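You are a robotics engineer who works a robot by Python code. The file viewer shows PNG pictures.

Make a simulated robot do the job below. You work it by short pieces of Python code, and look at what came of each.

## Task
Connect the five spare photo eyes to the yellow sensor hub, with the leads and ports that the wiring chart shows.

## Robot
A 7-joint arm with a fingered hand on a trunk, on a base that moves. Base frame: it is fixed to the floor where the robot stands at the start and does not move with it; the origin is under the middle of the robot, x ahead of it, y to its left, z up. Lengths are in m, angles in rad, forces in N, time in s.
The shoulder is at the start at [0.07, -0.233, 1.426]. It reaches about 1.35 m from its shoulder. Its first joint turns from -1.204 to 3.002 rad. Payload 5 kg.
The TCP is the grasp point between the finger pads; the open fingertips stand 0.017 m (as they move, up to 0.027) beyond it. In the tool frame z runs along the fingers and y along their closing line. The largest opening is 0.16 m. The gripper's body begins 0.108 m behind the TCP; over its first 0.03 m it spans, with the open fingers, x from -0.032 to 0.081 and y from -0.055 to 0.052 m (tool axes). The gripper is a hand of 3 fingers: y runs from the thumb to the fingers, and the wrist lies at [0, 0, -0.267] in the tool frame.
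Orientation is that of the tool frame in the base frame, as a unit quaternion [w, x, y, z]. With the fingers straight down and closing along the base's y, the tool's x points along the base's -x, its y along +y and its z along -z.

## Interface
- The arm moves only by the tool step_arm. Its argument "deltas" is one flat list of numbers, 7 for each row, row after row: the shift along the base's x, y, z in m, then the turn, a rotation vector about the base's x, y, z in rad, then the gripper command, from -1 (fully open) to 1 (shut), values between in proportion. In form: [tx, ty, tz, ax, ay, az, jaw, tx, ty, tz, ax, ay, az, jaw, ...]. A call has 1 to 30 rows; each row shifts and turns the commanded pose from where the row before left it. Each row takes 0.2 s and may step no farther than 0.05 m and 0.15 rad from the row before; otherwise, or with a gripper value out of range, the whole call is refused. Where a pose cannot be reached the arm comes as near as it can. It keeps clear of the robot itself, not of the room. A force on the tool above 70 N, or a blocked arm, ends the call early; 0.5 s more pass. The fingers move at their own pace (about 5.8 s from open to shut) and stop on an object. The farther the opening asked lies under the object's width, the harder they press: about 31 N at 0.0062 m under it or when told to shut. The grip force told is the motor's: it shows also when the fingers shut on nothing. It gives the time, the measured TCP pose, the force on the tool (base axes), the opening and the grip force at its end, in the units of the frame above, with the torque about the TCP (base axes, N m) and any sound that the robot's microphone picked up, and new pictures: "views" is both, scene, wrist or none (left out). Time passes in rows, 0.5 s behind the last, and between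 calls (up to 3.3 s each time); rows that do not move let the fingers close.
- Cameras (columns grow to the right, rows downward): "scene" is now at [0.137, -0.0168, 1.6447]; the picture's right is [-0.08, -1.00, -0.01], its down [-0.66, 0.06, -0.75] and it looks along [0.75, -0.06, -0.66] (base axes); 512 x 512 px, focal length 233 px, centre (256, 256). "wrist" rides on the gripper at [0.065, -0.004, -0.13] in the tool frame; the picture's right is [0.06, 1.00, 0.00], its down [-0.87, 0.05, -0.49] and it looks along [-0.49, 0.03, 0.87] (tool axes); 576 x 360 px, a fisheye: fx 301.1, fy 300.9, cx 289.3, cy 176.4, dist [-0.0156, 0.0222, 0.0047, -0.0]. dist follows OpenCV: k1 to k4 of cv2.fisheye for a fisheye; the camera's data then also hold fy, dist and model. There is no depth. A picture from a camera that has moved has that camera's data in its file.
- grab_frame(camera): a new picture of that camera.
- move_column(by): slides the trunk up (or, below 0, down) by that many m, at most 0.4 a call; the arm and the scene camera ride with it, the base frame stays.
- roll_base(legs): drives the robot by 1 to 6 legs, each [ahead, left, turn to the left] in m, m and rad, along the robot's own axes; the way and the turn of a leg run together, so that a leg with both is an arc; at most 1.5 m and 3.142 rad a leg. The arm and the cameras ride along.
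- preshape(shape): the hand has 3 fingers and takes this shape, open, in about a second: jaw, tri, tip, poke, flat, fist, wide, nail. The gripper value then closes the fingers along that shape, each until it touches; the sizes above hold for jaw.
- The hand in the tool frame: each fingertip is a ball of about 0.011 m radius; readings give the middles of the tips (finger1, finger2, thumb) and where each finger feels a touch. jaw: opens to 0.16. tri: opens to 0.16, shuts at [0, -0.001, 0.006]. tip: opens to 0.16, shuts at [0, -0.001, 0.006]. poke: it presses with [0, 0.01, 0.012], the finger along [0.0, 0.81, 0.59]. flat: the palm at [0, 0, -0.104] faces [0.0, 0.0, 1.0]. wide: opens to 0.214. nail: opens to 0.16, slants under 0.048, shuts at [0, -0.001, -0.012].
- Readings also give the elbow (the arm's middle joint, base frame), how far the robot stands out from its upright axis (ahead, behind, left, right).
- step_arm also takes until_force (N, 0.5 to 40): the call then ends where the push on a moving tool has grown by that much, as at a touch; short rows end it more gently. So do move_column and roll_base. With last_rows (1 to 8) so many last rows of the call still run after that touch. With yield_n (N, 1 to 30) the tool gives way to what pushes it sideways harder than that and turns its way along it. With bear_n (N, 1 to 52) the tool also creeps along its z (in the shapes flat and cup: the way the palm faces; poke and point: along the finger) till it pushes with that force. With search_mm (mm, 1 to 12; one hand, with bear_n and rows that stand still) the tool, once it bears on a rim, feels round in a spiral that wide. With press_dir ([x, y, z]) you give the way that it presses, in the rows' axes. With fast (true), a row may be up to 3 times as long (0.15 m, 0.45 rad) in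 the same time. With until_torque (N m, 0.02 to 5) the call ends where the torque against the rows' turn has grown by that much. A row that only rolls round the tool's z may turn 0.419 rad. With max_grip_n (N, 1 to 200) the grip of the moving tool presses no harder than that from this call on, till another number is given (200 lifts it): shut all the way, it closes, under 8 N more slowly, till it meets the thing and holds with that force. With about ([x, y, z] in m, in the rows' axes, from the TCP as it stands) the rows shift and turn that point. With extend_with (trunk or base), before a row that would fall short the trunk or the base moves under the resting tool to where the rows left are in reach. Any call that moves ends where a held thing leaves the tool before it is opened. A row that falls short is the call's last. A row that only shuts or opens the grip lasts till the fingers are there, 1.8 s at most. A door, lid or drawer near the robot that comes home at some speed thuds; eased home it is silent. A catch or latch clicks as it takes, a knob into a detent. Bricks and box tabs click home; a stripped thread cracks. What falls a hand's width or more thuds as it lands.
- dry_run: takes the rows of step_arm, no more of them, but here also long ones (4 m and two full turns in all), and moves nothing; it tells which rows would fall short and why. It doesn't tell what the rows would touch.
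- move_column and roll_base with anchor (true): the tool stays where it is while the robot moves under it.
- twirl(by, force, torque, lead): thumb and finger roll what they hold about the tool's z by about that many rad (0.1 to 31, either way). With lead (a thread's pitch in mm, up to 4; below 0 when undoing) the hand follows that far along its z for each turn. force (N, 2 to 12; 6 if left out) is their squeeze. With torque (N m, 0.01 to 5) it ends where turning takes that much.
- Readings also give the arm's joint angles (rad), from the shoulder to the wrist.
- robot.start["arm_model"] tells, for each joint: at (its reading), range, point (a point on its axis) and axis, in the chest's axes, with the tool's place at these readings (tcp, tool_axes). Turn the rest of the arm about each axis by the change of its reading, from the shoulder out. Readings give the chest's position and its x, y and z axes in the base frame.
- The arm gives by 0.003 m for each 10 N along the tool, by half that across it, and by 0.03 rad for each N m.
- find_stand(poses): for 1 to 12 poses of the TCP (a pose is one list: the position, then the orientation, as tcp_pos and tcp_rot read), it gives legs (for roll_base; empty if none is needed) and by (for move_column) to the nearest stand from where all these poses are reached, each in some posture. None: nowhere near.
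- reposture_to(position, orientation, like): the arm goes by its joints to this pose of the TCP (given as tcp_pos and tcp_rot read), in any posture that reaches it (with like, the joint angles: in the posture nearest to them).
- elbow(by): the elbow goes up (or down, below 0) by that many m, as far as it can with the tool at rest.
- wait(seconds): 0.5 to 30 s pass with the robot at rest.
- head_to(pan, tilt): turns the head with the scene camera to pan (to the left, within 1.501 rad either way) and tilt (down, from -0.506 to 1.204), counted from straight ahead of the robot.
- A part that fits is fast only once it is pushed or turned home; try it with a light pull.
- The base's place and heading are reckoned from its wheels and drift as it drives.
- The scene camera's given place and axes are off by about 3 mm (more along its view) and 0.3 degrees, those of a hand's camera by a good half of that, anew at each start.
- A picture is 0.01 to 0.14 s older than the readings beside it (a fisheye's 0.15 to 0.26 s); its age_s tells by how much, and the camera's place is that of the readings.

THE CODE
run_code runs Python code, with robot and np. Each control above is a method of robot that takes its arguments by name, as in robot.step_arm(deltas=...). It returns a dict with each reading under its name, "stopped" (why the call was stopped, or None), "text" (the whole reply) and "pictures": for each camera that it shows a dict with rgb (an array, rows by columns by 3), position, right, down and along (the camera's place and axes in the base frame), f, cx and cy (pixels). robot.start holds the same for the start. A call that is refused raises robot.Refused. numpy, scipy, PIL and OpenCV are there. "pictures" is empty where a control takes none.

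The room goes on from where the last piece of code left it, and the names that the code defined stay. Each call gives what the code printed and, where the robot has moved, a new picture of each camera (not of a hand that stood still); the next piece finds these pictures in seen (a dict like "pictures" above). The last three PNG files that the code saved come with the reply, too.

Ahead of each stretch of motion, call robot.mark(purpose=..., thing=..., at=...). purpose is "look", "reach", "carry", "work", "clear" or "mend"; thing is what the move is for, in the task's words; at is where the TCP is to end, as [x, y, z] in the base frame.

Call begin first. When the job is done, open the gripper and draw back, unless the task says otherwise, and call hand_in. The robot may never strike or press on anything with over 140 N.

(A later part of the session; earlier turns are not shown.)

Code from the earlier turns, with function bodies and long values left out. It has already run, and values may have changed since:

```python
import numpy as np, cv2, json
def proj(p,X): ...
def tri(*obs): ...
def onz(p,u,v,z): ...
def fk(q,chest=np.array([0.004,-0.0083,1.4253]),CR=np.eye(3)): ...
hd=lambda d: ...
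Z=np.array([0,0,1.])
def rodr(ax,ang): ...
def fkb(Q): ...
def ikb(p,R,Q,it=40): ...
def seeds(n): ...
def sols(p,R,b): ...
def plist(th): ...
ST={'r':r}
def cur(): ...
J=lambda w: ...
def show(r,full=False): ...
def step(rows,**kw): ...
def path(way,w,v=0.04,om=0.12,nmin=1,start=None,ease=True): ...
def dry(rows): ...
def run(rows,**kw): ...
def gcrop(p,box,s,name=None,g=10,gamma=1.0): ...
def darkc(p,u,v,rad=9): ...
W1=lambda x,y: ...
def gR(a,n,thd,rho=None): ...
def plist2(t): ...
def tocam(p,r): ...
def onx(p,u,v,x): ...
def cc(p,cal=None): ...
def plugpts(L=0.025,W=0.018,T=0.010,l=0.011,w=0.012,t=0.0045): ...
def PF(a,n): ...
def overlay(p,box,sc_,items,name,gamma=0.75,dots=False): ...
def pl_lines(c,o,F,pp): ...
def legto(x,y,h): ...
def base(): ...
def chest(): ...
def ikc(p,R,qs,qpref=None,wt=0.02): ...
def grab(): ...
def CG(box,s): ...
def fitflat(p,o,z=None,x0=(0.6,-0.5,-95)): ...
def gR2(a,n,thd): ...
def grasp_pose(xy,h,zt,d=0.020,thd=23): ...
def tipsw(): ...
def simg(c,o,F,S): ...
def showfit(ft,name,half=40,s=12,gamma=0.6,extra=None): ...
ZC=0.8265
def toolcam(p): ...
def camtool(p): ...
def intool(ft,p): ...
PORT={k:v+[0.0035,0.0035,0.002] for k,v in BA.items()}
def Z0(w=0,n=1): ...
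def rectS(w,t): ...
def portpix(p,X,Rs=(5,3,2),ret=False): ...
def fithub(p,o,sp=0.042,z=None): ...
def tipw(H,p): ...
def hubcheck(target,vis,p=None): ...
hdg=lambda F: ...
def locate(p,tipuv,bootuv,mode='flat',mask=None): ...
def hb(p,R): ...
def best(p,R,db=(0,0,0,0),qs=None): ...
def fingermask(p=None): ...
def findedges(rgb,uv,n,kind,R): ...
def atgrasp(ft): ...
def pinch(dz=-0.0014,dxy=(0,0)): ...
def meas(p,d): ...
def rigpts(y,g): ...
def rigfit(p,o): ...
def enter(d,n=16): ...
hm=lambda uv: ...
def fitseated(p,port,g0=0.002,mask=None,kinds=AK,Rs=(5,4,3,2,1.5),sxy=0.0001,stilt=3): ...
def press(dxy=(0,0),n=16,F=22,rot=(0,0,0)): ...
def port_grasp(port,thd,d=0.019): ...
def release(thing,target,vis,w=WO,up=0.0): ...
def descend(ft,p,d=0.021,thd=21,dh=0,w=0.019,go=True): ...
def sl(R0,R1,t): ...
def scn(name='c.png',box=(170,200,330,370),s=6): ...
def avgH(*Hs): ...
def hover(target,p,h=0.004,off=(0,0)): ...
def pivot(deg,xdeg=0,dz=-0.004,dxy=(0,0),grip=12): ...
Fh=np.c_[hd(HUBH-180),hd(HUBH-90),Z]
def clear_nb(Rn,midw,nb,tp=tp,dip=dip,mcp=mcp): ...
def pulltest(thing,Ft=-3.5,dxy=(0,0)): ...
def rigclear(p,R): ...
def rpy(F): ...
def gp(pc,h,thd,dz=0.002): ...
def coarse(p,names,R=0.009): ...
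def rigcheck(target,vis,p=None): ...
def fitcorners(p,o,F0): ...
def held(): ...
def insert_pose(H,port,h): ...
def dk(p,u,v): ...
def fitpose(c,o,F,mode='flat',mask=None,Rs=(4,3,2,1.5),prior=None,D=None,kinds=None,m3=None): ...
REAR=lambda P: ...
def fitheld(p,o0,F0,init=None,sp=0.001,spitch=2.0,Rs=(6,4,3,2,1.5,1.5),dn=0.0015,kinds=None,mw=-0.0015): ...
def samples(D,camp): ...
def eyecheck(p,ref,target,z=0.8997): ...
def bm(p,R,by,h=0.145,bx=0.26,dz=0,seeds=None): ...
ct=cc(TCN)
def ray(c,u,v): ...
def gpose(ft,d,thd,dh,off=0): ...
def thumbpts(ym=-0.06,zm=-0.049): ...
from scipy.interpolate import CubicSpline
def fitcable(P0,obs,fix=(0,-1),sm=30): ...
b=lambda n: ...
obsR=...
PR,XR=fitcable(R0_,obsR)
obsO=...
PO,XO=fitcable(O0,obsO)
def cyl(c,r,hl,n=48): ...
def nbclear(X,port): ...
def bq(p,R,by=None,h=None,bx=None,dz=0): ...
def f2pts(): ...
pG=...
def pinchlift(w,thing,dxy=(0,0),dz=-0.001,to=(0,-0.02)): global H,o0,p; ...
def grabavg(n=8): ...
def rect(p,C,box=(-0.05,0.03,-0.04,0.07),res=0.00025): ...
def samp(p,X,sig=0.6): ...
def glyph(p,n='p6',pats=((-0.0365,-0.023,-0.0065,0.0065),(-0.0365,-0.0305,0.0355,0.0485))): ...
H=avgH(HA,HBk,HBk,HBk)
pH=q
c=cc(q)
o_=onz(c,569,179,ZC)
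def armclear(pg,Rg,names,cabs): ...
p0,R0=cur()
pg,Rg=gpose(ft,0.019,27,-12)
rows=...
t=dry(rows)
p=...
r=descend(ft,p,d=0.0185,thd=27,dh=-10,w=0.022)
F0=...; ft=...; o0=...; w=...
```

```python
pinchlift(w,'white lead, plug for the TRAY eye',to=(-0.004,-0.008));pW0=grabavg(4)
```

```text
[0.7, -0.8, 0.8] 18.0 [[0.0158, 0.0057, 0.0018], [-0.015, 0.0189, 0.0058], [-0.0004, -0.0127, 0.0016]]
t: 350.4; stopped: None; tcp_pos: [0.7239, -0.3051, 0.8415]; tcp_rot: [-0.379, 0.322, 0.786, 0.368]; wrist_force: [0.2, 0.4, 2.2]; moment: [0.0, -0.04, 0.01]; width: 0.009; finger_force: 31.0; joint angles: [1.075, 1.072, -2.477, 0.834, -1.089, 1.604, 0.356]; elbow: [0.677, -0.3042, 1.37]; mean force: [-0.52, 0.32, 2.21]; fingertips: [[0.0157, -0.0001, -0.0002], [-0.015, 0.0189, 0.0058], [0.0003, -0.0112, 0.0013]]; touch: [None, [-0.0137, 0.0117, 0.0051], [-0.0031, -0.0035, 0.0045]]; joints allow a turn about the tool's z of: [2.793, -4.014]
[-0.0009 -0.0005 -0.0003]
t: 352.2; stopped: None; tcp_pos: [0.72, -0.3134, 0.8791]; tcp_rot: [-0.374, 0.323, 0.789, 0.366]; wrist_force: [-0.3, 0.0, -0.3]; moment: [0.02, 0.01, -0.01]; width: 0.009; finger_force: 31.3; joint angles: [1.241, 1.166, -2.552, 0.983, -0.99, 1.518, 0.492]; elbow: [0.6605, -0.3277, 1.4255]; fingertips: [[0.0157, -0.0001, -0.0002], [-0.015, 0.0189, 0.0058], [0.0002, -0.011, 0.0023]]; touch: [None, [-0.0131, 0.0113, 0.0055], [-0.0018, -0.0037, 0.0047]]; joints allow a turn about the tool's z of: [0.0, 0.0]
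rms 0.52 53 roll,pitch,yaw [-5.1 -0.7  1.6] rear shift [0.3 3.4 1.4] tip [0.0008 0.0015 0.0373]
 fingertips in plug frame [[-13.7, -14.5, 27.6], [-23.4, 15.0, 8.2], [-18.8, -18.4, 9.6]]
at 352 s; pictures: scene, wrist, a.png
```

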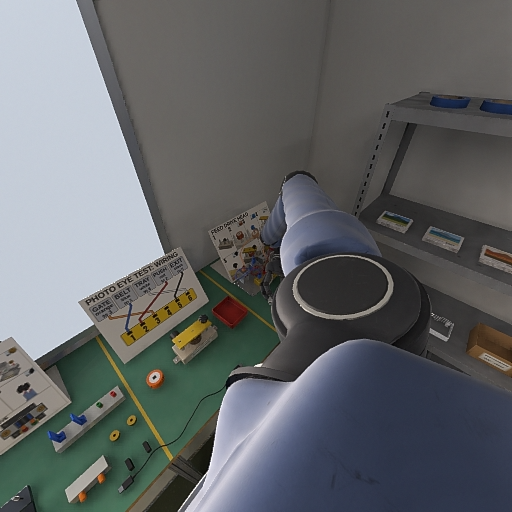

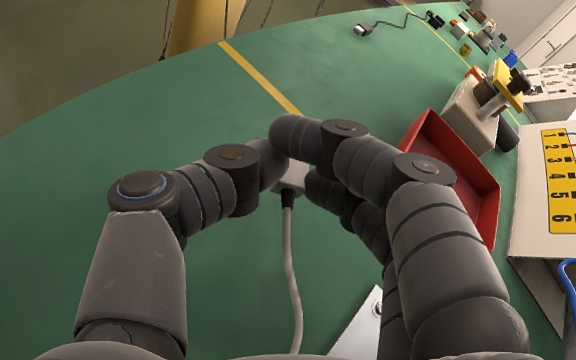

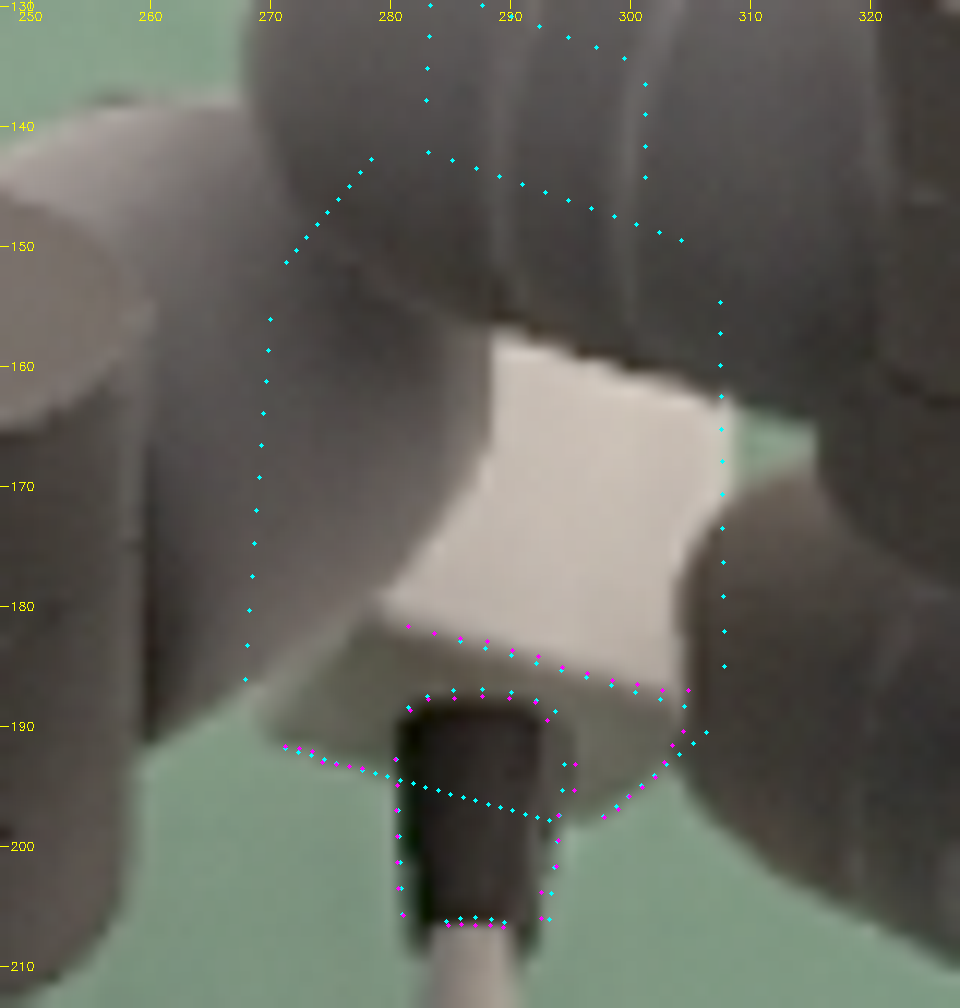

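```python
def setn(Hh,n):
    tp=np.array(ST['r']['fingertips']);n0=((tp[1:]-Hh['o'])@Hh['F'])[:,2].mean();v=Hh['o']+Hh['F']@[-0.026,0,0]-ct['position'];v/=np.linalg.norm(v)
    return dict(o=Hh['o']+v*(n0-n)/(v@Hh['F'][:,2]),F=Hh['F'])
H=setn(avgH(H,fitheld(pW0,o0,F0,init=(H['o'],H['F']),dn=0.0015,Rs=(2,1.5))),0.0075);print(H['o']+H['F']@[0.012,0,0])
obsO2=obsO+[(cc(pG),0,[(267,2,.05),(260,25,.1),(257,48,.15),(247,70,.2),(228,92,.25),(210,112,.3),(185,128,.35),(160,143,.4),(150,165,.44),(215,262,.58),(280,275,.68),(330,271,.76),(360,243,.84)],0.4),
 (cc(pH),0,[(386,272,.08),(380,295,.14),(365,322,.22),(345,343,.28),(332,353,.31)],0.5)]
obsR2=obsR+[(cc(pG),0,[(97,41,1),(86,58,.96),(100,67,.92),(150,64,.85),(200,62,.78),(250,57,.7),(290,48,.64),(335,43,.58),(375,50,.52)],0.4),(cc(pH),0,[(255,295,1),(257,312,.96),(275,323,.9),(320,321,.82),(380,322,.72)],0.5)]
PO,XO=fitcable(PO,obsO2);PR,XR=fitcable(PR,obsR2)
print((1e3*(PO-PORT['TRAY'])@Fh).round()[:8]);print((1e3*(PR-PORT['TRAY'])@Fh).round()[6:])
ps,Rs_=insert_pose(H,PORT['TRAY'],-0.012)
KP=dict(f1=(0.015,0,0.001),f1D=(0.015,0.022,-0.012),f1P=(0.015,0.043,-0.048),f2=(-0.015,0.019,0.006),f2D=(-0.015,0.036,-0.011),f2P=(-0.015,0.052,-0.05),th=(0,-0.011,0.003),tD=(0,-0.024,-0.015),tM=(0,-0.05,-0.047),palm=(0,0,-0.108),cam=(0.065,-0.004,-0.13))
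for k,v in KP.items(): print(k,(1e3*(ps+Rs_@v-PORT['TRAY'])@Fh).round())
```

```text
rms 0.5 53 roll,pitch,yaw [-5.4 -0.9  1.2] rear shift [-0.1  3.1  2.1] tip [0.0014 0.0012 0.0365]
 fingertips in plug frame [[-13.1, -14.3, 26.8], [-23.1, 15.3, 7.7], [-18.3, -18.1, 8.8]]
[0.0018 0.0013 0.0357]
len 0.397 11.8944188014684
len 0.42 14.17021734421458
[[-72.  16.  -8.]
 [-60.  17.  20.]
 [-39.  23.  43.]
 [-19.  11.  68.]
 [ -4.  -4.  90.]
 [ 12.  -1. 122.]
 [ 23.  25. 135.]
 [ 28.  58. 130.]]
[[-77.  83.  11.]
 [-63.  53.  18.]
 [-62.  30.  45.]
 [-46.   3.  56.]
 [-24. -26.  53.]
 [-12. -57.  60.]
 [ -3. -80.  36.]]
f1 [-25. -13.  12.]
f1D [-40.   4.  24.]
f1P [-64.  15.  55.]
f2 [-7. 16. 22.]
f2D [-21.  28.  38.]
f2P [-45.  34.  72.]
th [ -8. -17.  17.]
tD [-10. -33.  33.]
tM [-13. -64.  61.]
palm [-61. -31. 115.]
cam [-120.  -63.  102.]
at 352 s; pictures: none, as the robot has not moved
```

```python
p0,R0=cur();pi_,Ri=insert_pose(H,PORT['TRAY'],0)
W_=lambda *a:pi_+Fh@np.array(a)/1e3
way=[(np.array([0.715,-0.36,0.945]),sl(R0,Ri,0.22)),(np.array([0.745,-0.45,1.02]),sl(R0,Ri,0.6)),(W_(-60,-55,115),sl(R0,Ri,0.92)),(W_(8,-62,102),Ri),(W_(22,-42,68),Ri),(W_(16,-26,50),Ri)]
rows=path(way,0,v=0.018,om=0.085);t=dry(rows);print(len(rows),t)
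if 'every row' in t:
    robot.mark(purpose='carry',thing='white lead, plug for the TRAY eye',at=way[-1][0].tolist())
    r=run(np.r_[rows,Z0()]);show(r)
    p=grabavg(4);gcrop(p,(0,0,576,360),2,'a.png',g=50,gamma=0.7);sC=scn('c.png',box=(190,180,330,330),s=6)
```

```text
28 every row is in reach
fingertips at the last pose, as now bent (base frame): [[0.893, -0.543, 0.977], [0.915, -0.516, 0.986], [0.91, -0.549, 0.981]]
t: 358.4; stopped: None; tcp_pos: [0.9047, -0.537, 0.9845]; tcp_rot: [0.24, -0.152, 0.957, 0.047]; wrist_force: [0.2, -0.9, 0.3]; moment: [-0.03, 0.01, 0.01]; width: 0.0067; finger_force: 31.0; joint angles: [1.581, 1.737, -2.1, 1.354, -0.613, 0.339, -0.412]; elbow: [0.393, -0.4269, 1.5118]; fingertips: [[0.0151, -0.0007, 0.0007], [-0.0149, 0.0196, 0.0073], [0.0002, -0.011, 0.0023]]; touch: [None, [-0.0126, 0.0123, 0.0067], [-0.0039, -0.0036, 0.0051]]; joints allow a turn about the tool's z of: [3.84, -2.618]
at 358 s; pictures: scene, wrist, a.png, c.png
```

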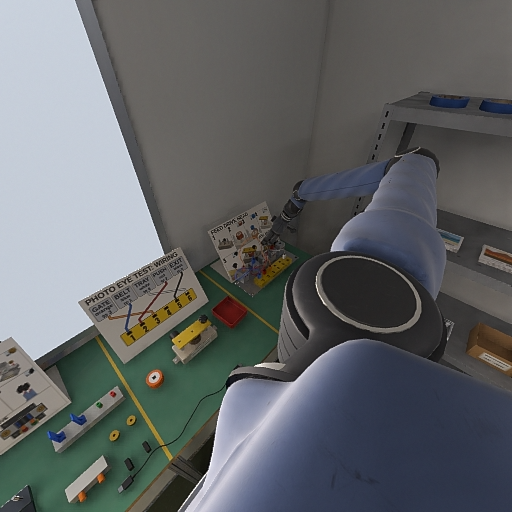

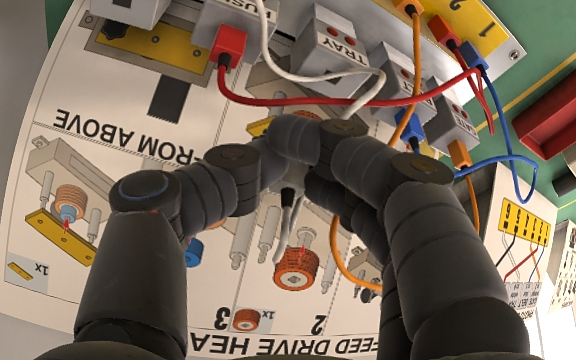

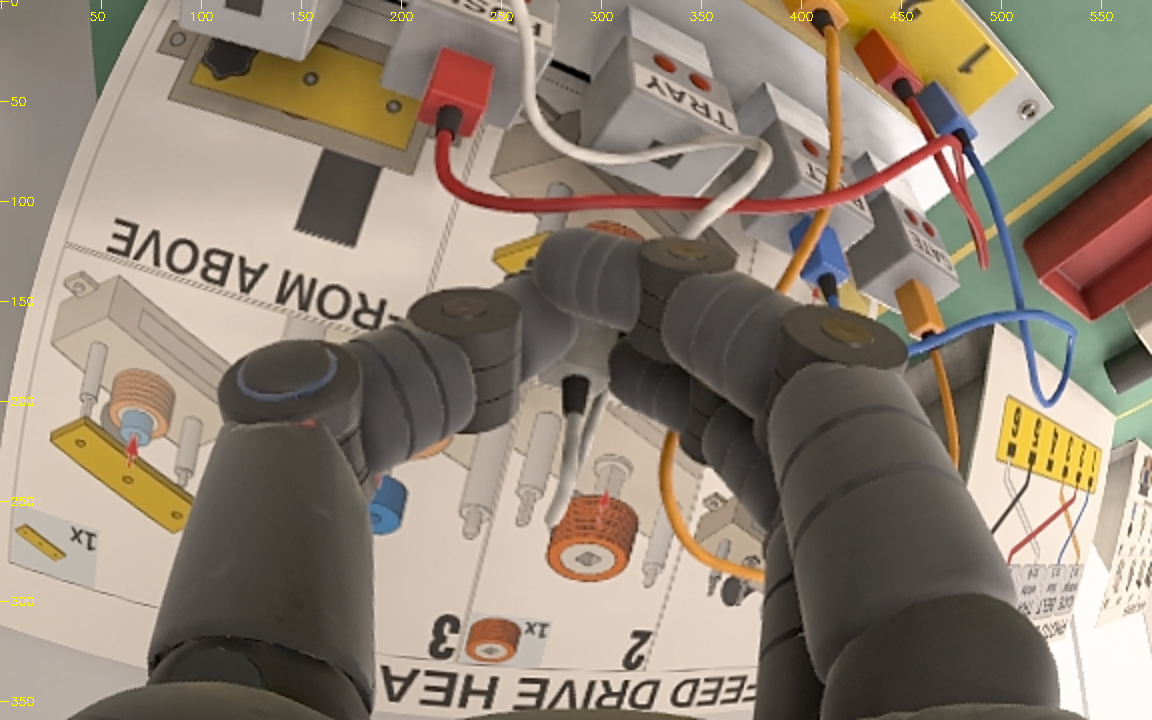

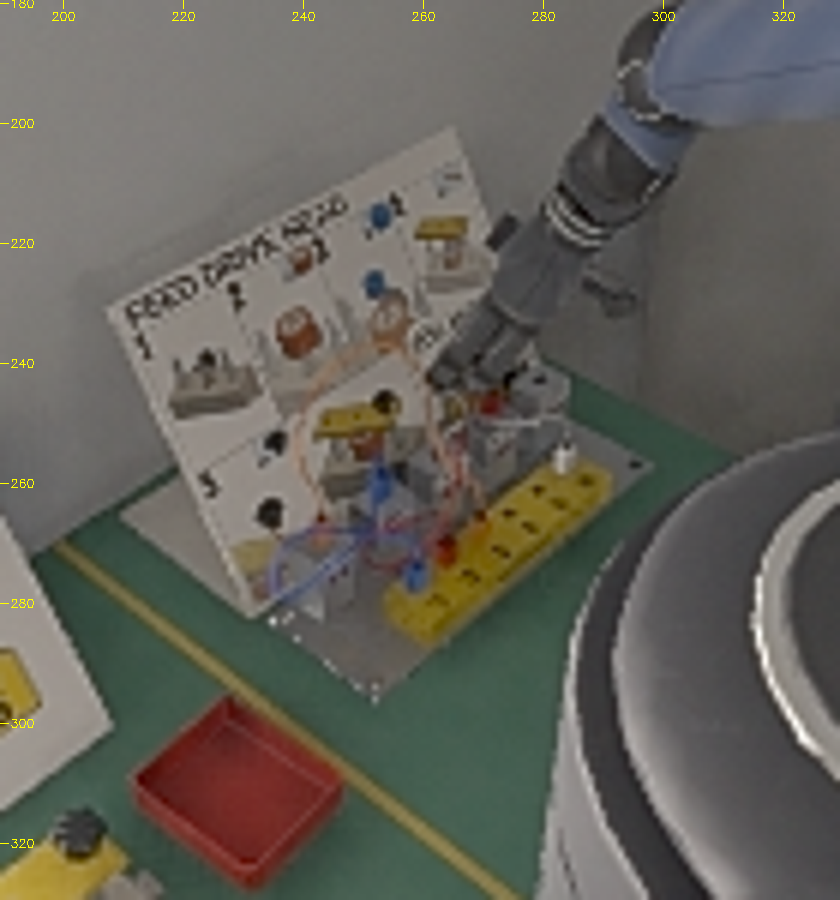

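```python
pI=p;c=cc(p);o_,a=ray(c,360,102);dd=np.linalg.norm(np.cross(XR-o_,a),axis=1);i=dd.argmin();Xc=o_+a*((XR[i]-o_)@a);print(dd[i],(1e3*(Xc-PORT['TRAY'])@Fh).round())
for uv in ((380,76),(346,116),(302,198),(292,230),(277,260)):
    o_,a=ray(c,*uv);print(uv,[(1e3*(o_+a*s-PORT['TRAY'])@Fh).round().tolist() for s in (0.16,0.18,0.20,0.22)])
print('tip',(1e3*(tipw(H,p)[0]-PORT['TRAY'])@Fh).round(1))
gcrop(p,(240,40,400,280),6,'a.png',g=20,gamma=0.8)
H1=fitheld(p,o0,F0,init=(H['o'],H['F']),dn=0.0025,spitch=3,Rs=(4,3,2,1.5));showfit(H1,'b.png')
sC=scn('c.png',box=(245,215,300,270),s=18)
```

```text
0.005152112814855431 [-31.  -9.  58.]
(380, 76) [[-44.0, -3.0, 46.0], [-36.0, 7.0, 31.0], [-28.0, 18.0, 16.0], [-21.0, 28.0, 0.0]]
(346, 116) [[-19.0, -9.0, 58.0], [-8.0, 1.0, 44.0], [3.0, 11.0, 30.0], [13.0, 21.0, 17.0]]
(302, 198) [[16.0, -15.0, 92.0], [31.0, -6.0, 82.0], [46.0, 3.0, 73.0], [62.0, 12.0, 64.0]]
(292, 230) [[25.0, -16.0, 107.0], [41.0, -7.0, 100.0], [57.0, 1.0, 92.0], [74.0, 10.0, 85.0]]
(277, 260) [[33.0, -21.0, 123.0], [50.0, -12.0, 117.0], [68.0, -4.0, 111.0], [85.0, 4.0, 106.0]]
tip [ 15.5 -24.1  51.9]
rms 0.45 50 roll,pitch,yaw [-8.5 -0.2  4.2] rear shift [-0.3  3.   2.5] tip [0.0006 0.0028 0.0367]
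 fingertips in plug frame [[-13.5, -16.2, 24.6], [-20.8, 15.8, 7.9], [-19.1, -18.7, 7.5]]
at 358 s; pictures: a.png, b.png, c.png
```

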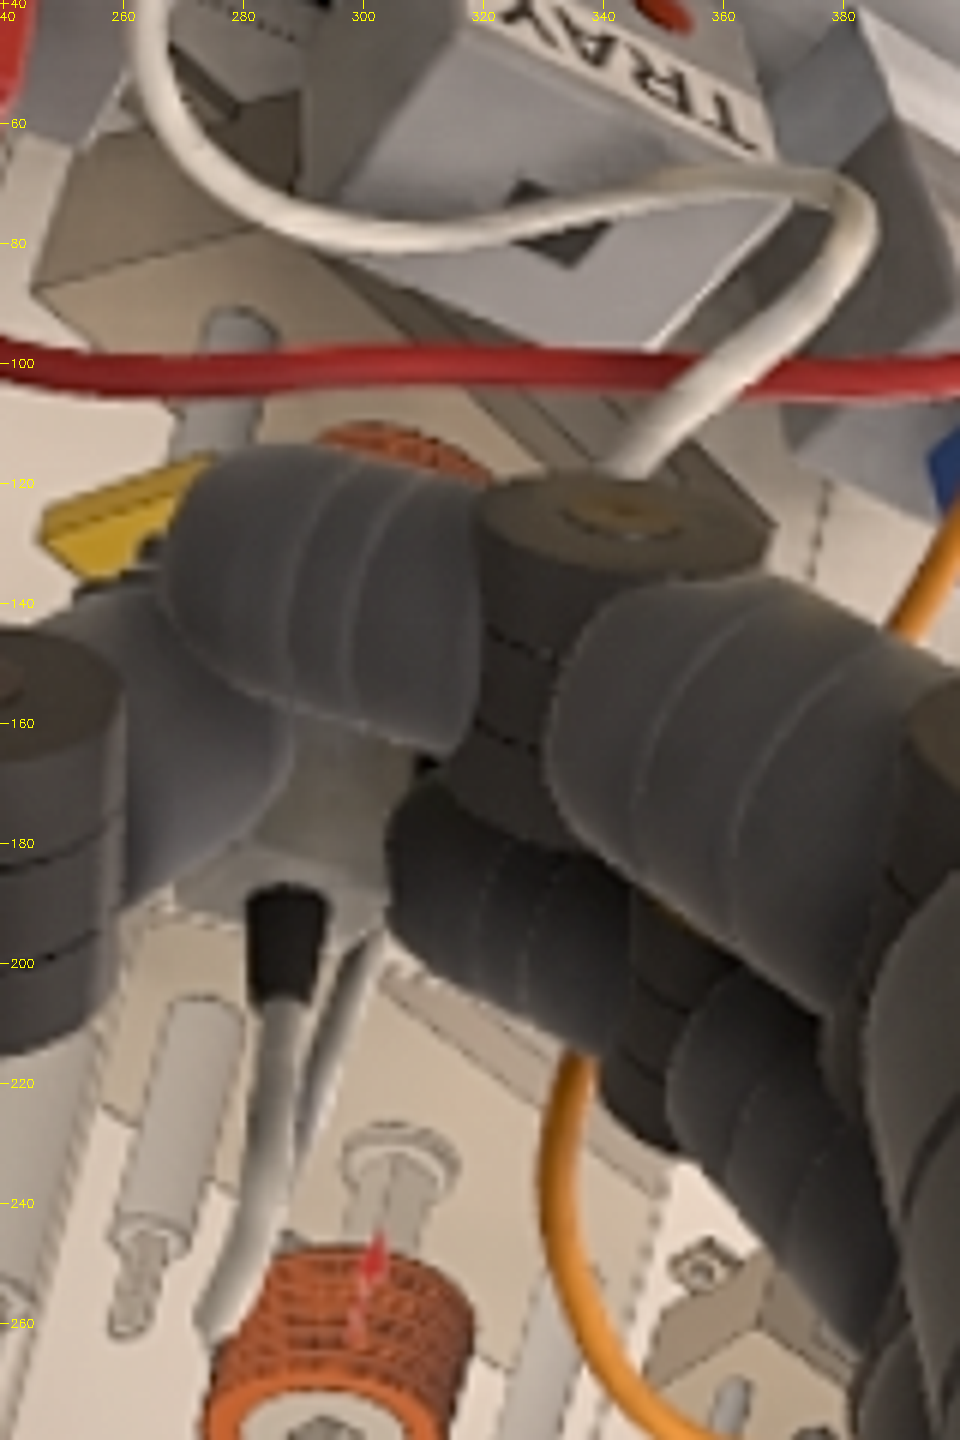

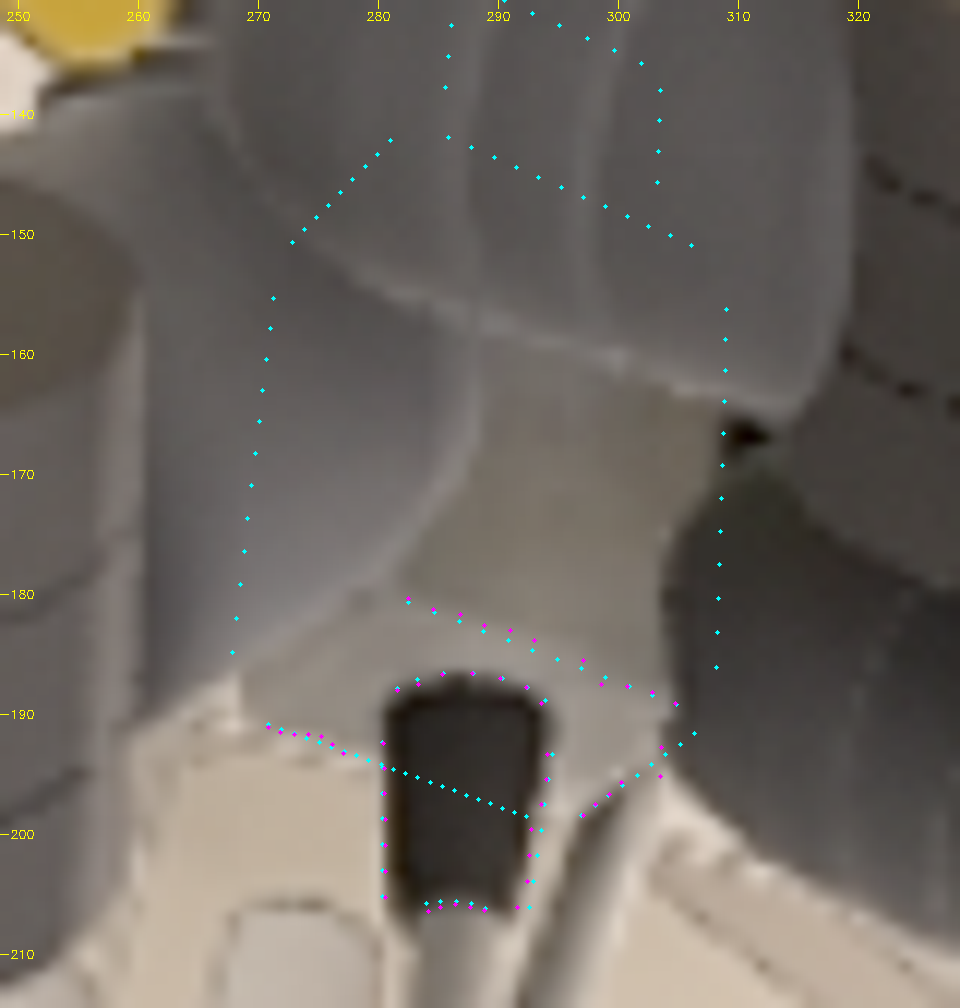

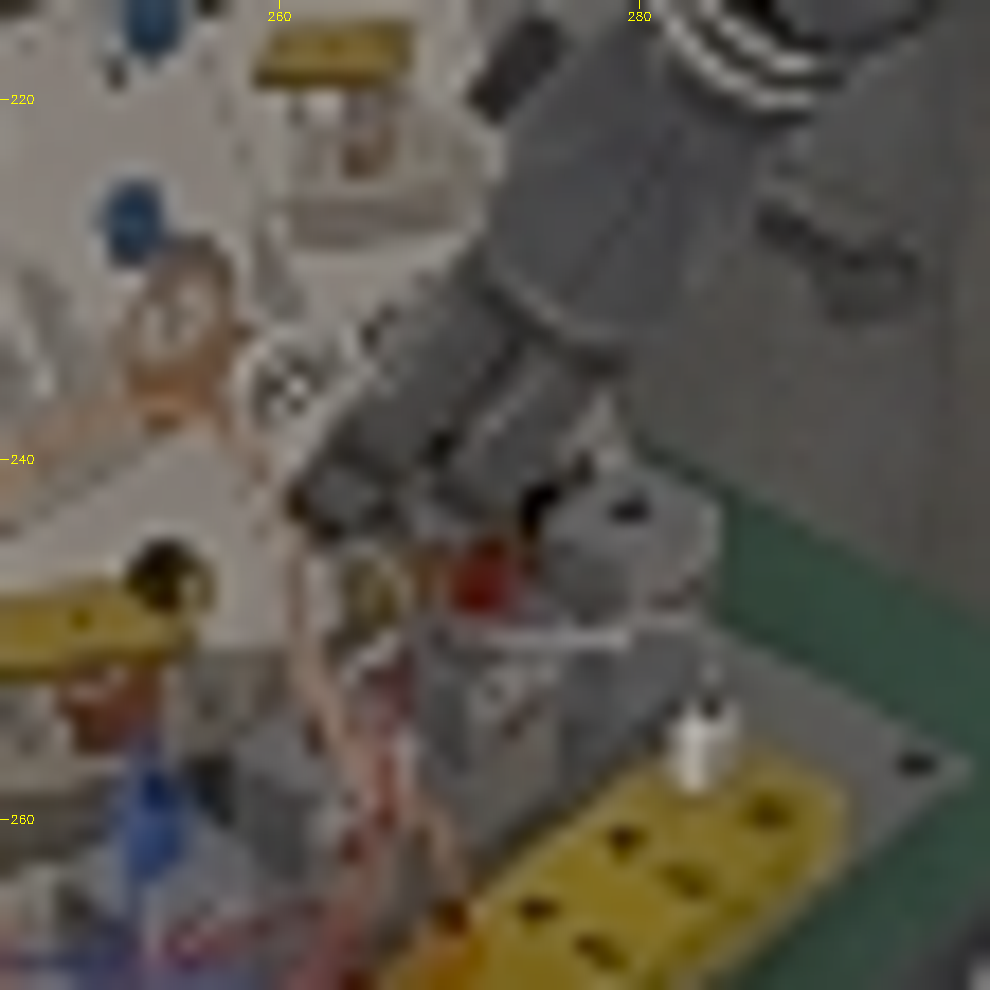

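```python
H=avgH(H,setn(H1,0.0075),setn(H1,0.0075));pi_,Ri=insert_pose(H,PORT['TRAY'],0)
rows=path([(W_(11,-18,38),Ri),(W_(0,0,31),Ri)],0,v=0.006,start=camtool(p))
robot.mark(purpose='carry',thing='white lead, plug for the TRAY eye',at=W_(0,0,31).tolist())
r=step(np.r_[rows,Z0()],until_force=8);show(r)
p=grabavg(4);gcrop(p,(100,0,500,300),3,'a.png',g=50,gamma=0.7)
H1=fitheld(p,o0,F0,init=(H['o'],H['F']),dn=0.0025,spitch=3,Rs=(3,2,1.5));showfit(H1,'b.png')
```

```text
t: 360.5; stopped: None; tcp_pos: [0.8929, -0.5128, 0.9624]; tcp_rot: [0.237, -0.173, 0.955, 0.035]; wrist_force: [0.2, 1.1, -0.4]; moment: [0.02, 0.01, 0.02]; width: 0.0067; finger_force: 31.2; joint angles: [1.609, 1.752, -2.161, 1.421, -0.576, 0.274, -0.433]; elbow: [0.3819, -0.4247, 1.5099]; fingertips: [[0.0151, -0.0007, 0.0007], [-0.0149, 0.0196, 0.0073], [0.0002, -0.011, 0.0023]]; touch: [None, [-0.0126, 0.0126, 0.006], [-0.0028, -0.0042, 0.0049]]; joints allow a turn about the tool's z of: [4.014, -2.618]
rms 0.43 52 roll,pitch,yaw [-8.  -0.5  3.5] rear shift [-0.2  3.   2.3] tip [0.0009 0.0025 0.0367]
 fingertips in plug frame [[-13.2, -15.9, 24.9], [-21.0, 15.8, 7.9], [-18.9, -18.6, 7.8]]
at 361 s; pictures: scene, wrist, a.png, b.png
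```

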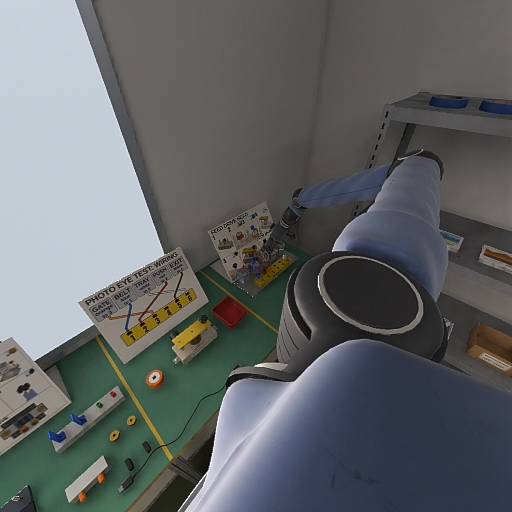

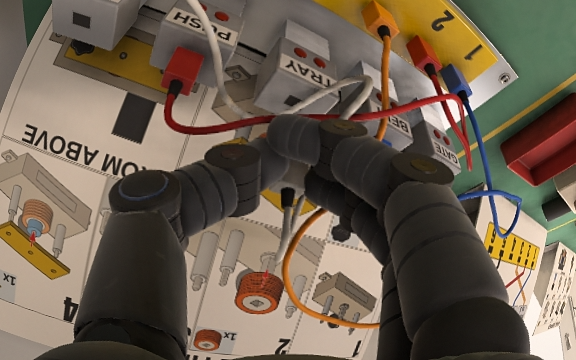

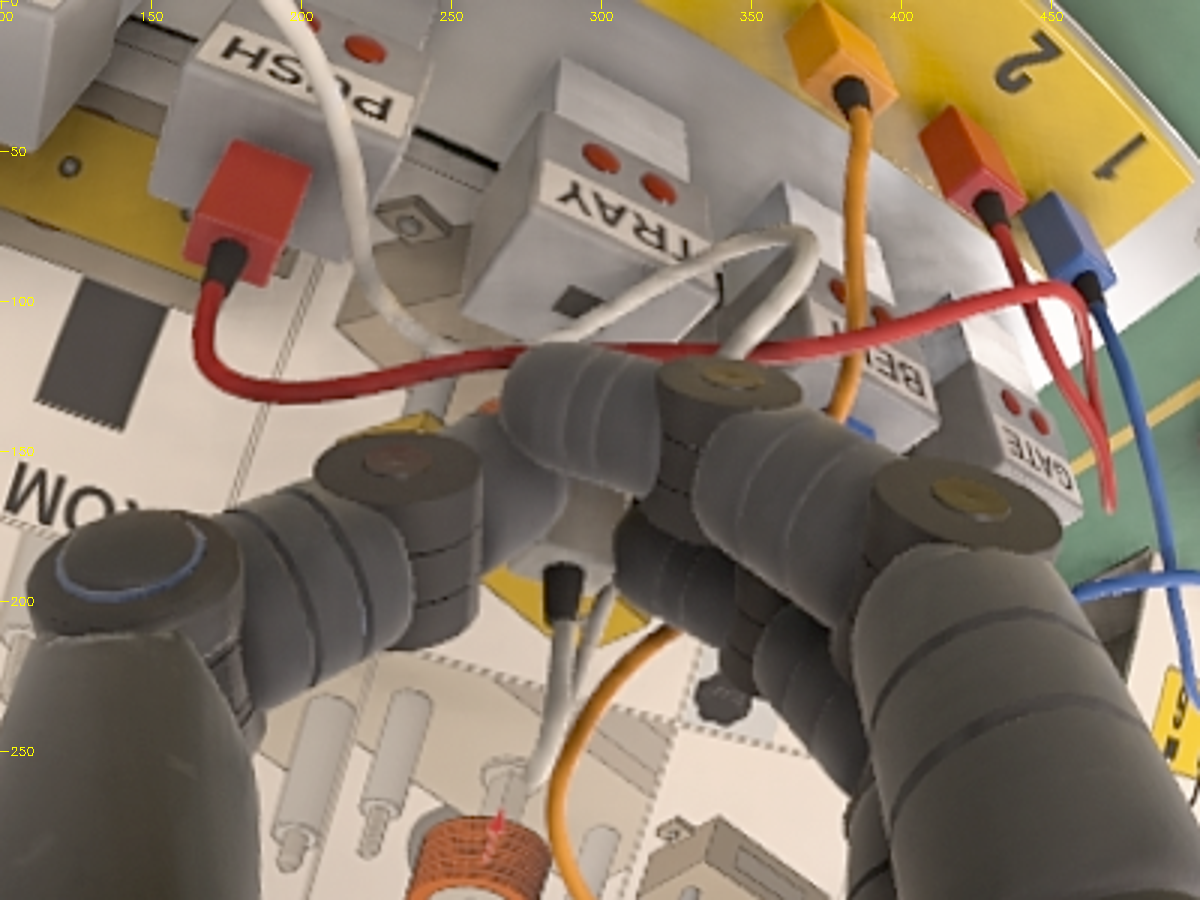

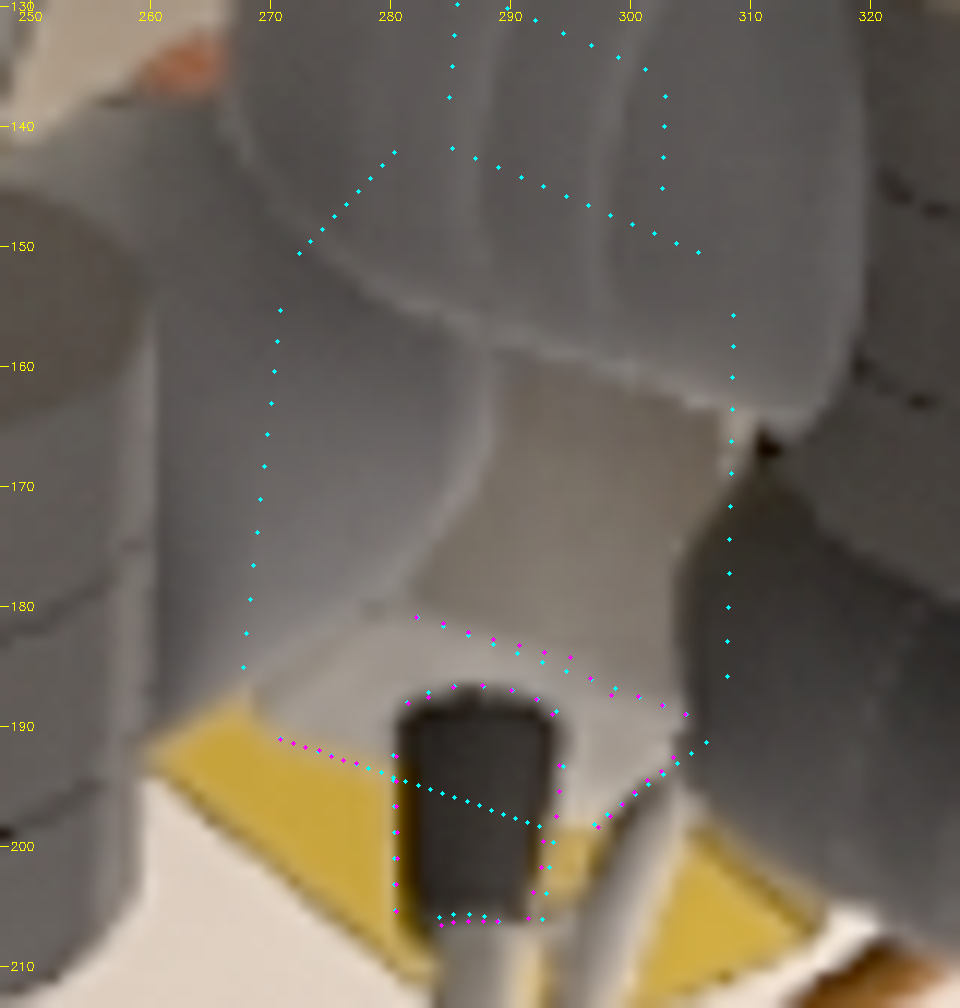

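```python
pJ=p
def xcurve(c1,pts,c2,poly):
    poly=np.array(poly,float);PP=CubicSpline(np.arange(len(poly)),poly)(np.linspace(0,len(poly)-1,300))
    for uv in pts:
        o=[tri((c1,*uv),(c2,*w_)) for w_ in PP];e=np.array([a[1][0] for a in o])
        idx=[i for i in range(1,299) if e[i]<=e[i-1] and e[i]<e[i+1] and e[i]<0.003]
        print(uv,[((1e3*(o[i][0]-PORT['TRAY'])@Fh).round().tolist(),e[i]) for i in idx])
polyI=[(259,0),(263,25),(265,52),(277,70),(300,79),(330,76),(355,70),(377,70)]
xcurve(cc(pJ),[(203,22),(216,55),(222,90),(240,112),(290,111),(310,99),(335,86),(362,78)],cc(pI),polyI)
sC=scn('c.png',box=(245,215,300,270),s=18)
gcrop(pJ,(230,60,350,130),10,'a.png',gamma=0.8)
print(portpix(pJ,PORT['EXIT']+coarse(pJ,('EXIT',)),Rs=(3,2,1.5)),proj(cc(pJ),PORT['EXIT']),proj(cc(pJ),PORT['TRAY']))
```

```text
(203, 22) []
(216, 55) [([-16.0, -60.0, 7.0], np.float64(0.0))]
(222, 90) [([-3.0, -48.0, 18.0], np.float64(0.0))]
(240, 112) [([-18.0, -39.0, 44.0], np.float64(0.0)), ([-26.0, -40.0, 52.0], np.float64(0.0008)), ([-30.0, -41.0, 57.0], np.float64(0.0012)), ([-32.0, -42.0, 60.0], np.float64(0.0014)), ([-34.0, -42.0, 62.0], np.float64(0.0015)), ([-37.0, -43.0, 64.0], np.float64(0.0017)), ([-39.0, -43.0, 67.0], np.float64(0.0018)), ([-41.0, -44.0, 69.0], np.float64(0.0019)), ([-42.0, -44.0, 70.0], np.float64(0.002)), ([-45.0, -45.0, 73.0], np.float64(0.0021)), ([-47.0, -45.0, 76.0], np.float64(0.0022)), ([-50.0, -46.0, 79.0], np.float64(0.0023)), ([-53.0, -47.0, 82.0], np.float64(0.0024)), ([-56.0, -47.0, 85.0], np.float64(0.0025)), ([-61.0, -49.0, 90.0], np.float64(0.0026)), ([-67.0, -50.0, 96.0], np.float64(0.0027)), ([-72.0, -51.0, 101.0], np.float64(0.0028)), ([-74.0, -52.0, 104.0], np.float64(0.0029))]
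(290, 111) [([-49.0, -28.0, 64.0], np.float64(0.0)), ([-50.0, -28.0, 66.0], np.float64(0.0001)), ([-52.0, -29.0, 68.0], np.float64(0.0002)), ([-53.0, -30.0, 70.0], np.float64(0.0003)), ([-55.0, -31.0, 71.0], np.float64(0.0004)), ([-56.0, -31.0, 73.0], np.float64(0.0005)), ([-58.0, -32.0, 75.0], np.float64(0.0006)), ([-59.0, -33.0, 76.0], np.float64(0.0007)), ([-60.0, -33.0, 77.0], np.float64(0.0008)), ([-61.0, -34.0, 79.0], np.float64(0.0009)), ([-62.0, -34.0, 80.0], np.float64(0.001)), ([-63.0, -35.0, 81.0], np.float64(0.0011)), ([-63.0, -35.0, 82.0], np.float64(0.0012)), ([-64.0, -35.0, 83.0], np.float64(0.0013)), ([-65.0, -36.0, 84.0], np.float64(0.0014)), ([-66.0, -36.0, 85.0], np.float64(0.0015)), ([-66.0, -36.0, 86.0], np.float64(0.0016)), ([-67.0, -37.0, 87.0], np.float64(0.0017)), ([-68.0, -37.0, 88.0], np.float64(0.0018))]
(310, 99) [([-16.0, 2.0, 9.0], np.float64(0.0)), ([-19.0, 1.0, 12.0], np.float64(0.0001)), ([-23.0, -2.0, 17.0], np.float64(0.0002)), ([-25.0, -3.0, 21.0], np.float64(0.0003)), ([-27.0, -4.0, 24.0], np.float64(0.0004)), ([-29.0, -6.0, 26.0], np.float64(0.0005)), ([-31.0, -7.0, 29.0], np.float64(0.0006)), ([-34.0, -9.0, 33.0], np.float64(0.0007)), ([-36.0, -10.0, 36.0], np.float64(0.0008)), ([-38.0, -11.0, 38.0], np.float64(0.0009)), ([-40.0, -13.0, 41.0], np.float64(0.001)), ([-42.0, -13.0, 43.0], np.float64(0.0011)), ([-43.0, -14.0, 45.0], np.float64(0.0012)), ([-45.0, -15.0, 47.0], np.float64(0.0013)), ([-47.0, -17.0, 50.0], np.float64(0.0014)), ([-48.0, -17.0, 52.0], np.float64(0.0015)), ([-49.0, -18.0, 54.0], np.float64(0.0016)), ([-50.0, -19.0, 55.0], np.float64(0.0017)), ([-51.0, -20.0, 57.0], np.float64(0.0018)), ([-53.0, -20.0, 59.0], np.float64(0.0019)), ([-54.0, -21.0, 60.0], np.float64(0.002)), ([-55.0, -22.0, 62.0], np.float64(0.0021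)), ([-56.0, -23.0, 64.0], np.float64(0.0023)), ([-57.0, -23.0, 66.0], np.float64(0.0024)), ([-58.0, -24.0, 67.0], np.float64(0.0025))]
(335, 86) [([118.0, 138.0, -230.0], np.float64(0.0)), ([68.0, 96.0, -150.0], np.float64(0.0008)), ([42.0, 74.0, -109.0], np.float64(0.0013)), ([32.0, 65.0, -93.0], np.float64(0.0015)), ([23.0, 58.0, -78.0], np.float64(0.0017)), ([15.0, 51.0, -65.0], np.float64(0.0019)), ([8.0, 45.0, -53.0], np.float64(0.0021)), ([1.0, 39.0, -43.0], np.float64(0.0023)), ([-5.0, 34.0, -33.0], np.float64(0.0025)), ([-10.0, 29.0, -24.0], np.float64(0.0027)), ([-15.0, 25.0, -16.0], np.float64(0.0029))]
(362, 78) [([847.0, 1042.0, -1678.0], np.float64(0.0005))]
(array([80.9204, 19.92  ]), np.float64(12.8), np.float64(8.8), 0.1) [79.4935 20.6403] [293.2587 103.9937]
at 361 s; pictures: c.png, a.png
```

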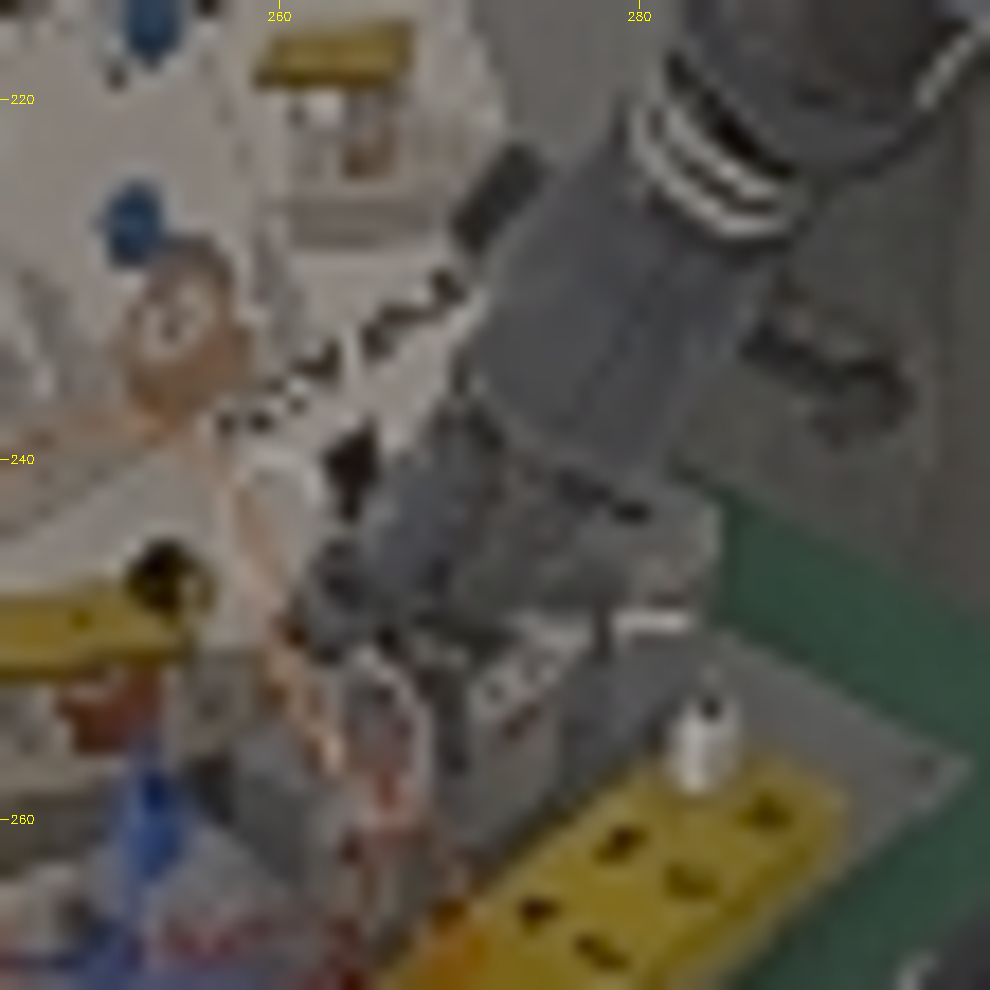

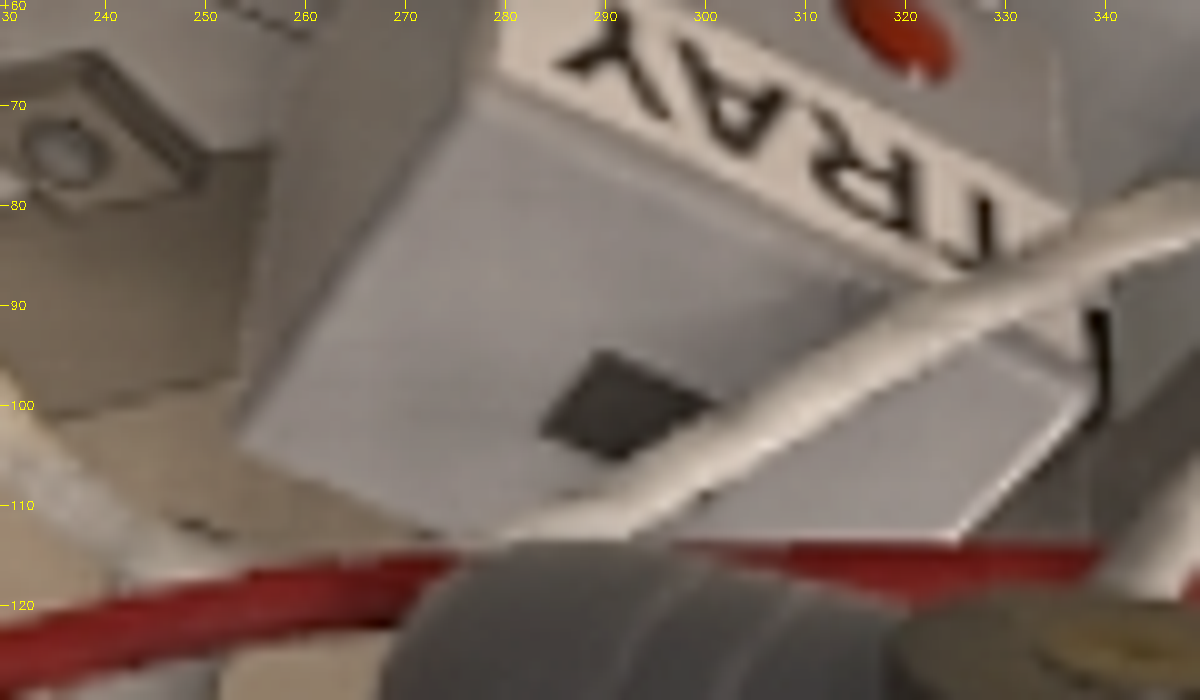

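```python
c=cc(pJ);zT=0.8997
E=[onz(c,u,v,zT)-Fh@np.array([a,b,0]) for u,v,a,b in ((290,94.2,-0.0046,-0.0066),(283.2,102.4,0.0046,-0.0066))];print(E,PORT['TRAY'],eyecheck(pJ,'EXIT','TRAY'))
T=np.mean(E,0);dEX=T-eyecheck(pJ,'EXIT','TRAY')
H=avgH(H,setn(H1,0.0075));pi_,Ri=insert_pose(H,T,0)
rows=path([(W_(9,-1,22),Ri),(W_(11,-1,9),Ri),(W_(6,0,4.5),Ri),(W_(0,0,4),Ri)],0,v=0.005,start=camtool(pJ))
robot.mark(purpose='carry',thing='white lead, plug for the TRAY eye',at=W_(0,0,4).tolist())
r=step(np.r_[rows,Z0()],until_force=8);show(r)
p=grabavg(4);gcrop(p,(140,20,440,260),4,'a.png',g=20,gamma=0.7)
H1=fitheld(p,o0,F0,init=(H['o'],H['F']),dn=0.0025,spitch=3,Rs=(3,2,1.5));showfit(H1,'b.png')
T=eyecheck(p,'EXIT','TRAY')+dEX;print(dEX,(1e3*(tipw(H,p)[0]-T)).round(1),(1e3*(tipw(setn(H1,0.0075),p)[0]-T)).round(1))
```

```text
(np.float64(12.9), np.float64(8.8), 0.1) port [ 0.9064 -0.5038  0.8997] tip-port [-0.4 -1.8 29.1]
[array([ 0.9055, -0.5041,  0.8997]), array([ 0.905 , -0.5041,  0.8997])] [ 0.907  -0.5048  0.9   ] [ 0.9064 -0.5038  0.8997]
(np.float64(12.9), np.float64(8.8), 0.1) port [ 0.9064 -0.5038  0.8997] tip-port [-0.4 -1.8 29.1]
t: 362.6; stopped: None; tcp_pos: [0.8913, -0.5116, 0.9381]; tcp_rot: [0.236, -0.178, 0.955, 0.037]; wrist_force: [0.0, -0.8, 1.2]; moment: [0.0, 0.01, 0.02]; width: 0.0067; finger_force: 31.5; joint angles: [1.515, 1.716, -2.164, 1.401, -0.478, 0.3, -0.398]; elbow: [0.4041, -0.4215, 1.5128]; fingertips: [[0.0146, -0.0011, 0.0006], [-0.0149, 0.0196, 0.0073], [0.0002, -0.011, 0.0023]]; touch: [None, [-0.0127, 0.0117, 0.006], [-0.0035, -0.0045, 0.0046]]; joints allow a turn about the tool's z of: [3.491, -2.618]
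rms 0.47 50 roll,pitch,yaw [-7.6  0.8  4.6] rear shift [0.  3.2 1.9] tip [-0.0004  0.0029  0.0376]
 fingertips in plug frame [[-14.7, -16.4, 25.0], [-21.1, 15.6, 8.2], [-19.8, -18.9, 8.4]]
(np.float64(13.0), np.float64(8.9), 0.1) port [ 0.9068 -0.5056  0.8997] tip-port [-1.2  0.8  4.2]
[-0.0011 -0.0003 -0.    ] [-0.1  1.1  4.2] [0.7 1.9 4.3]
at 363 s; pictures: scene, wrist, a.png, b.png
```

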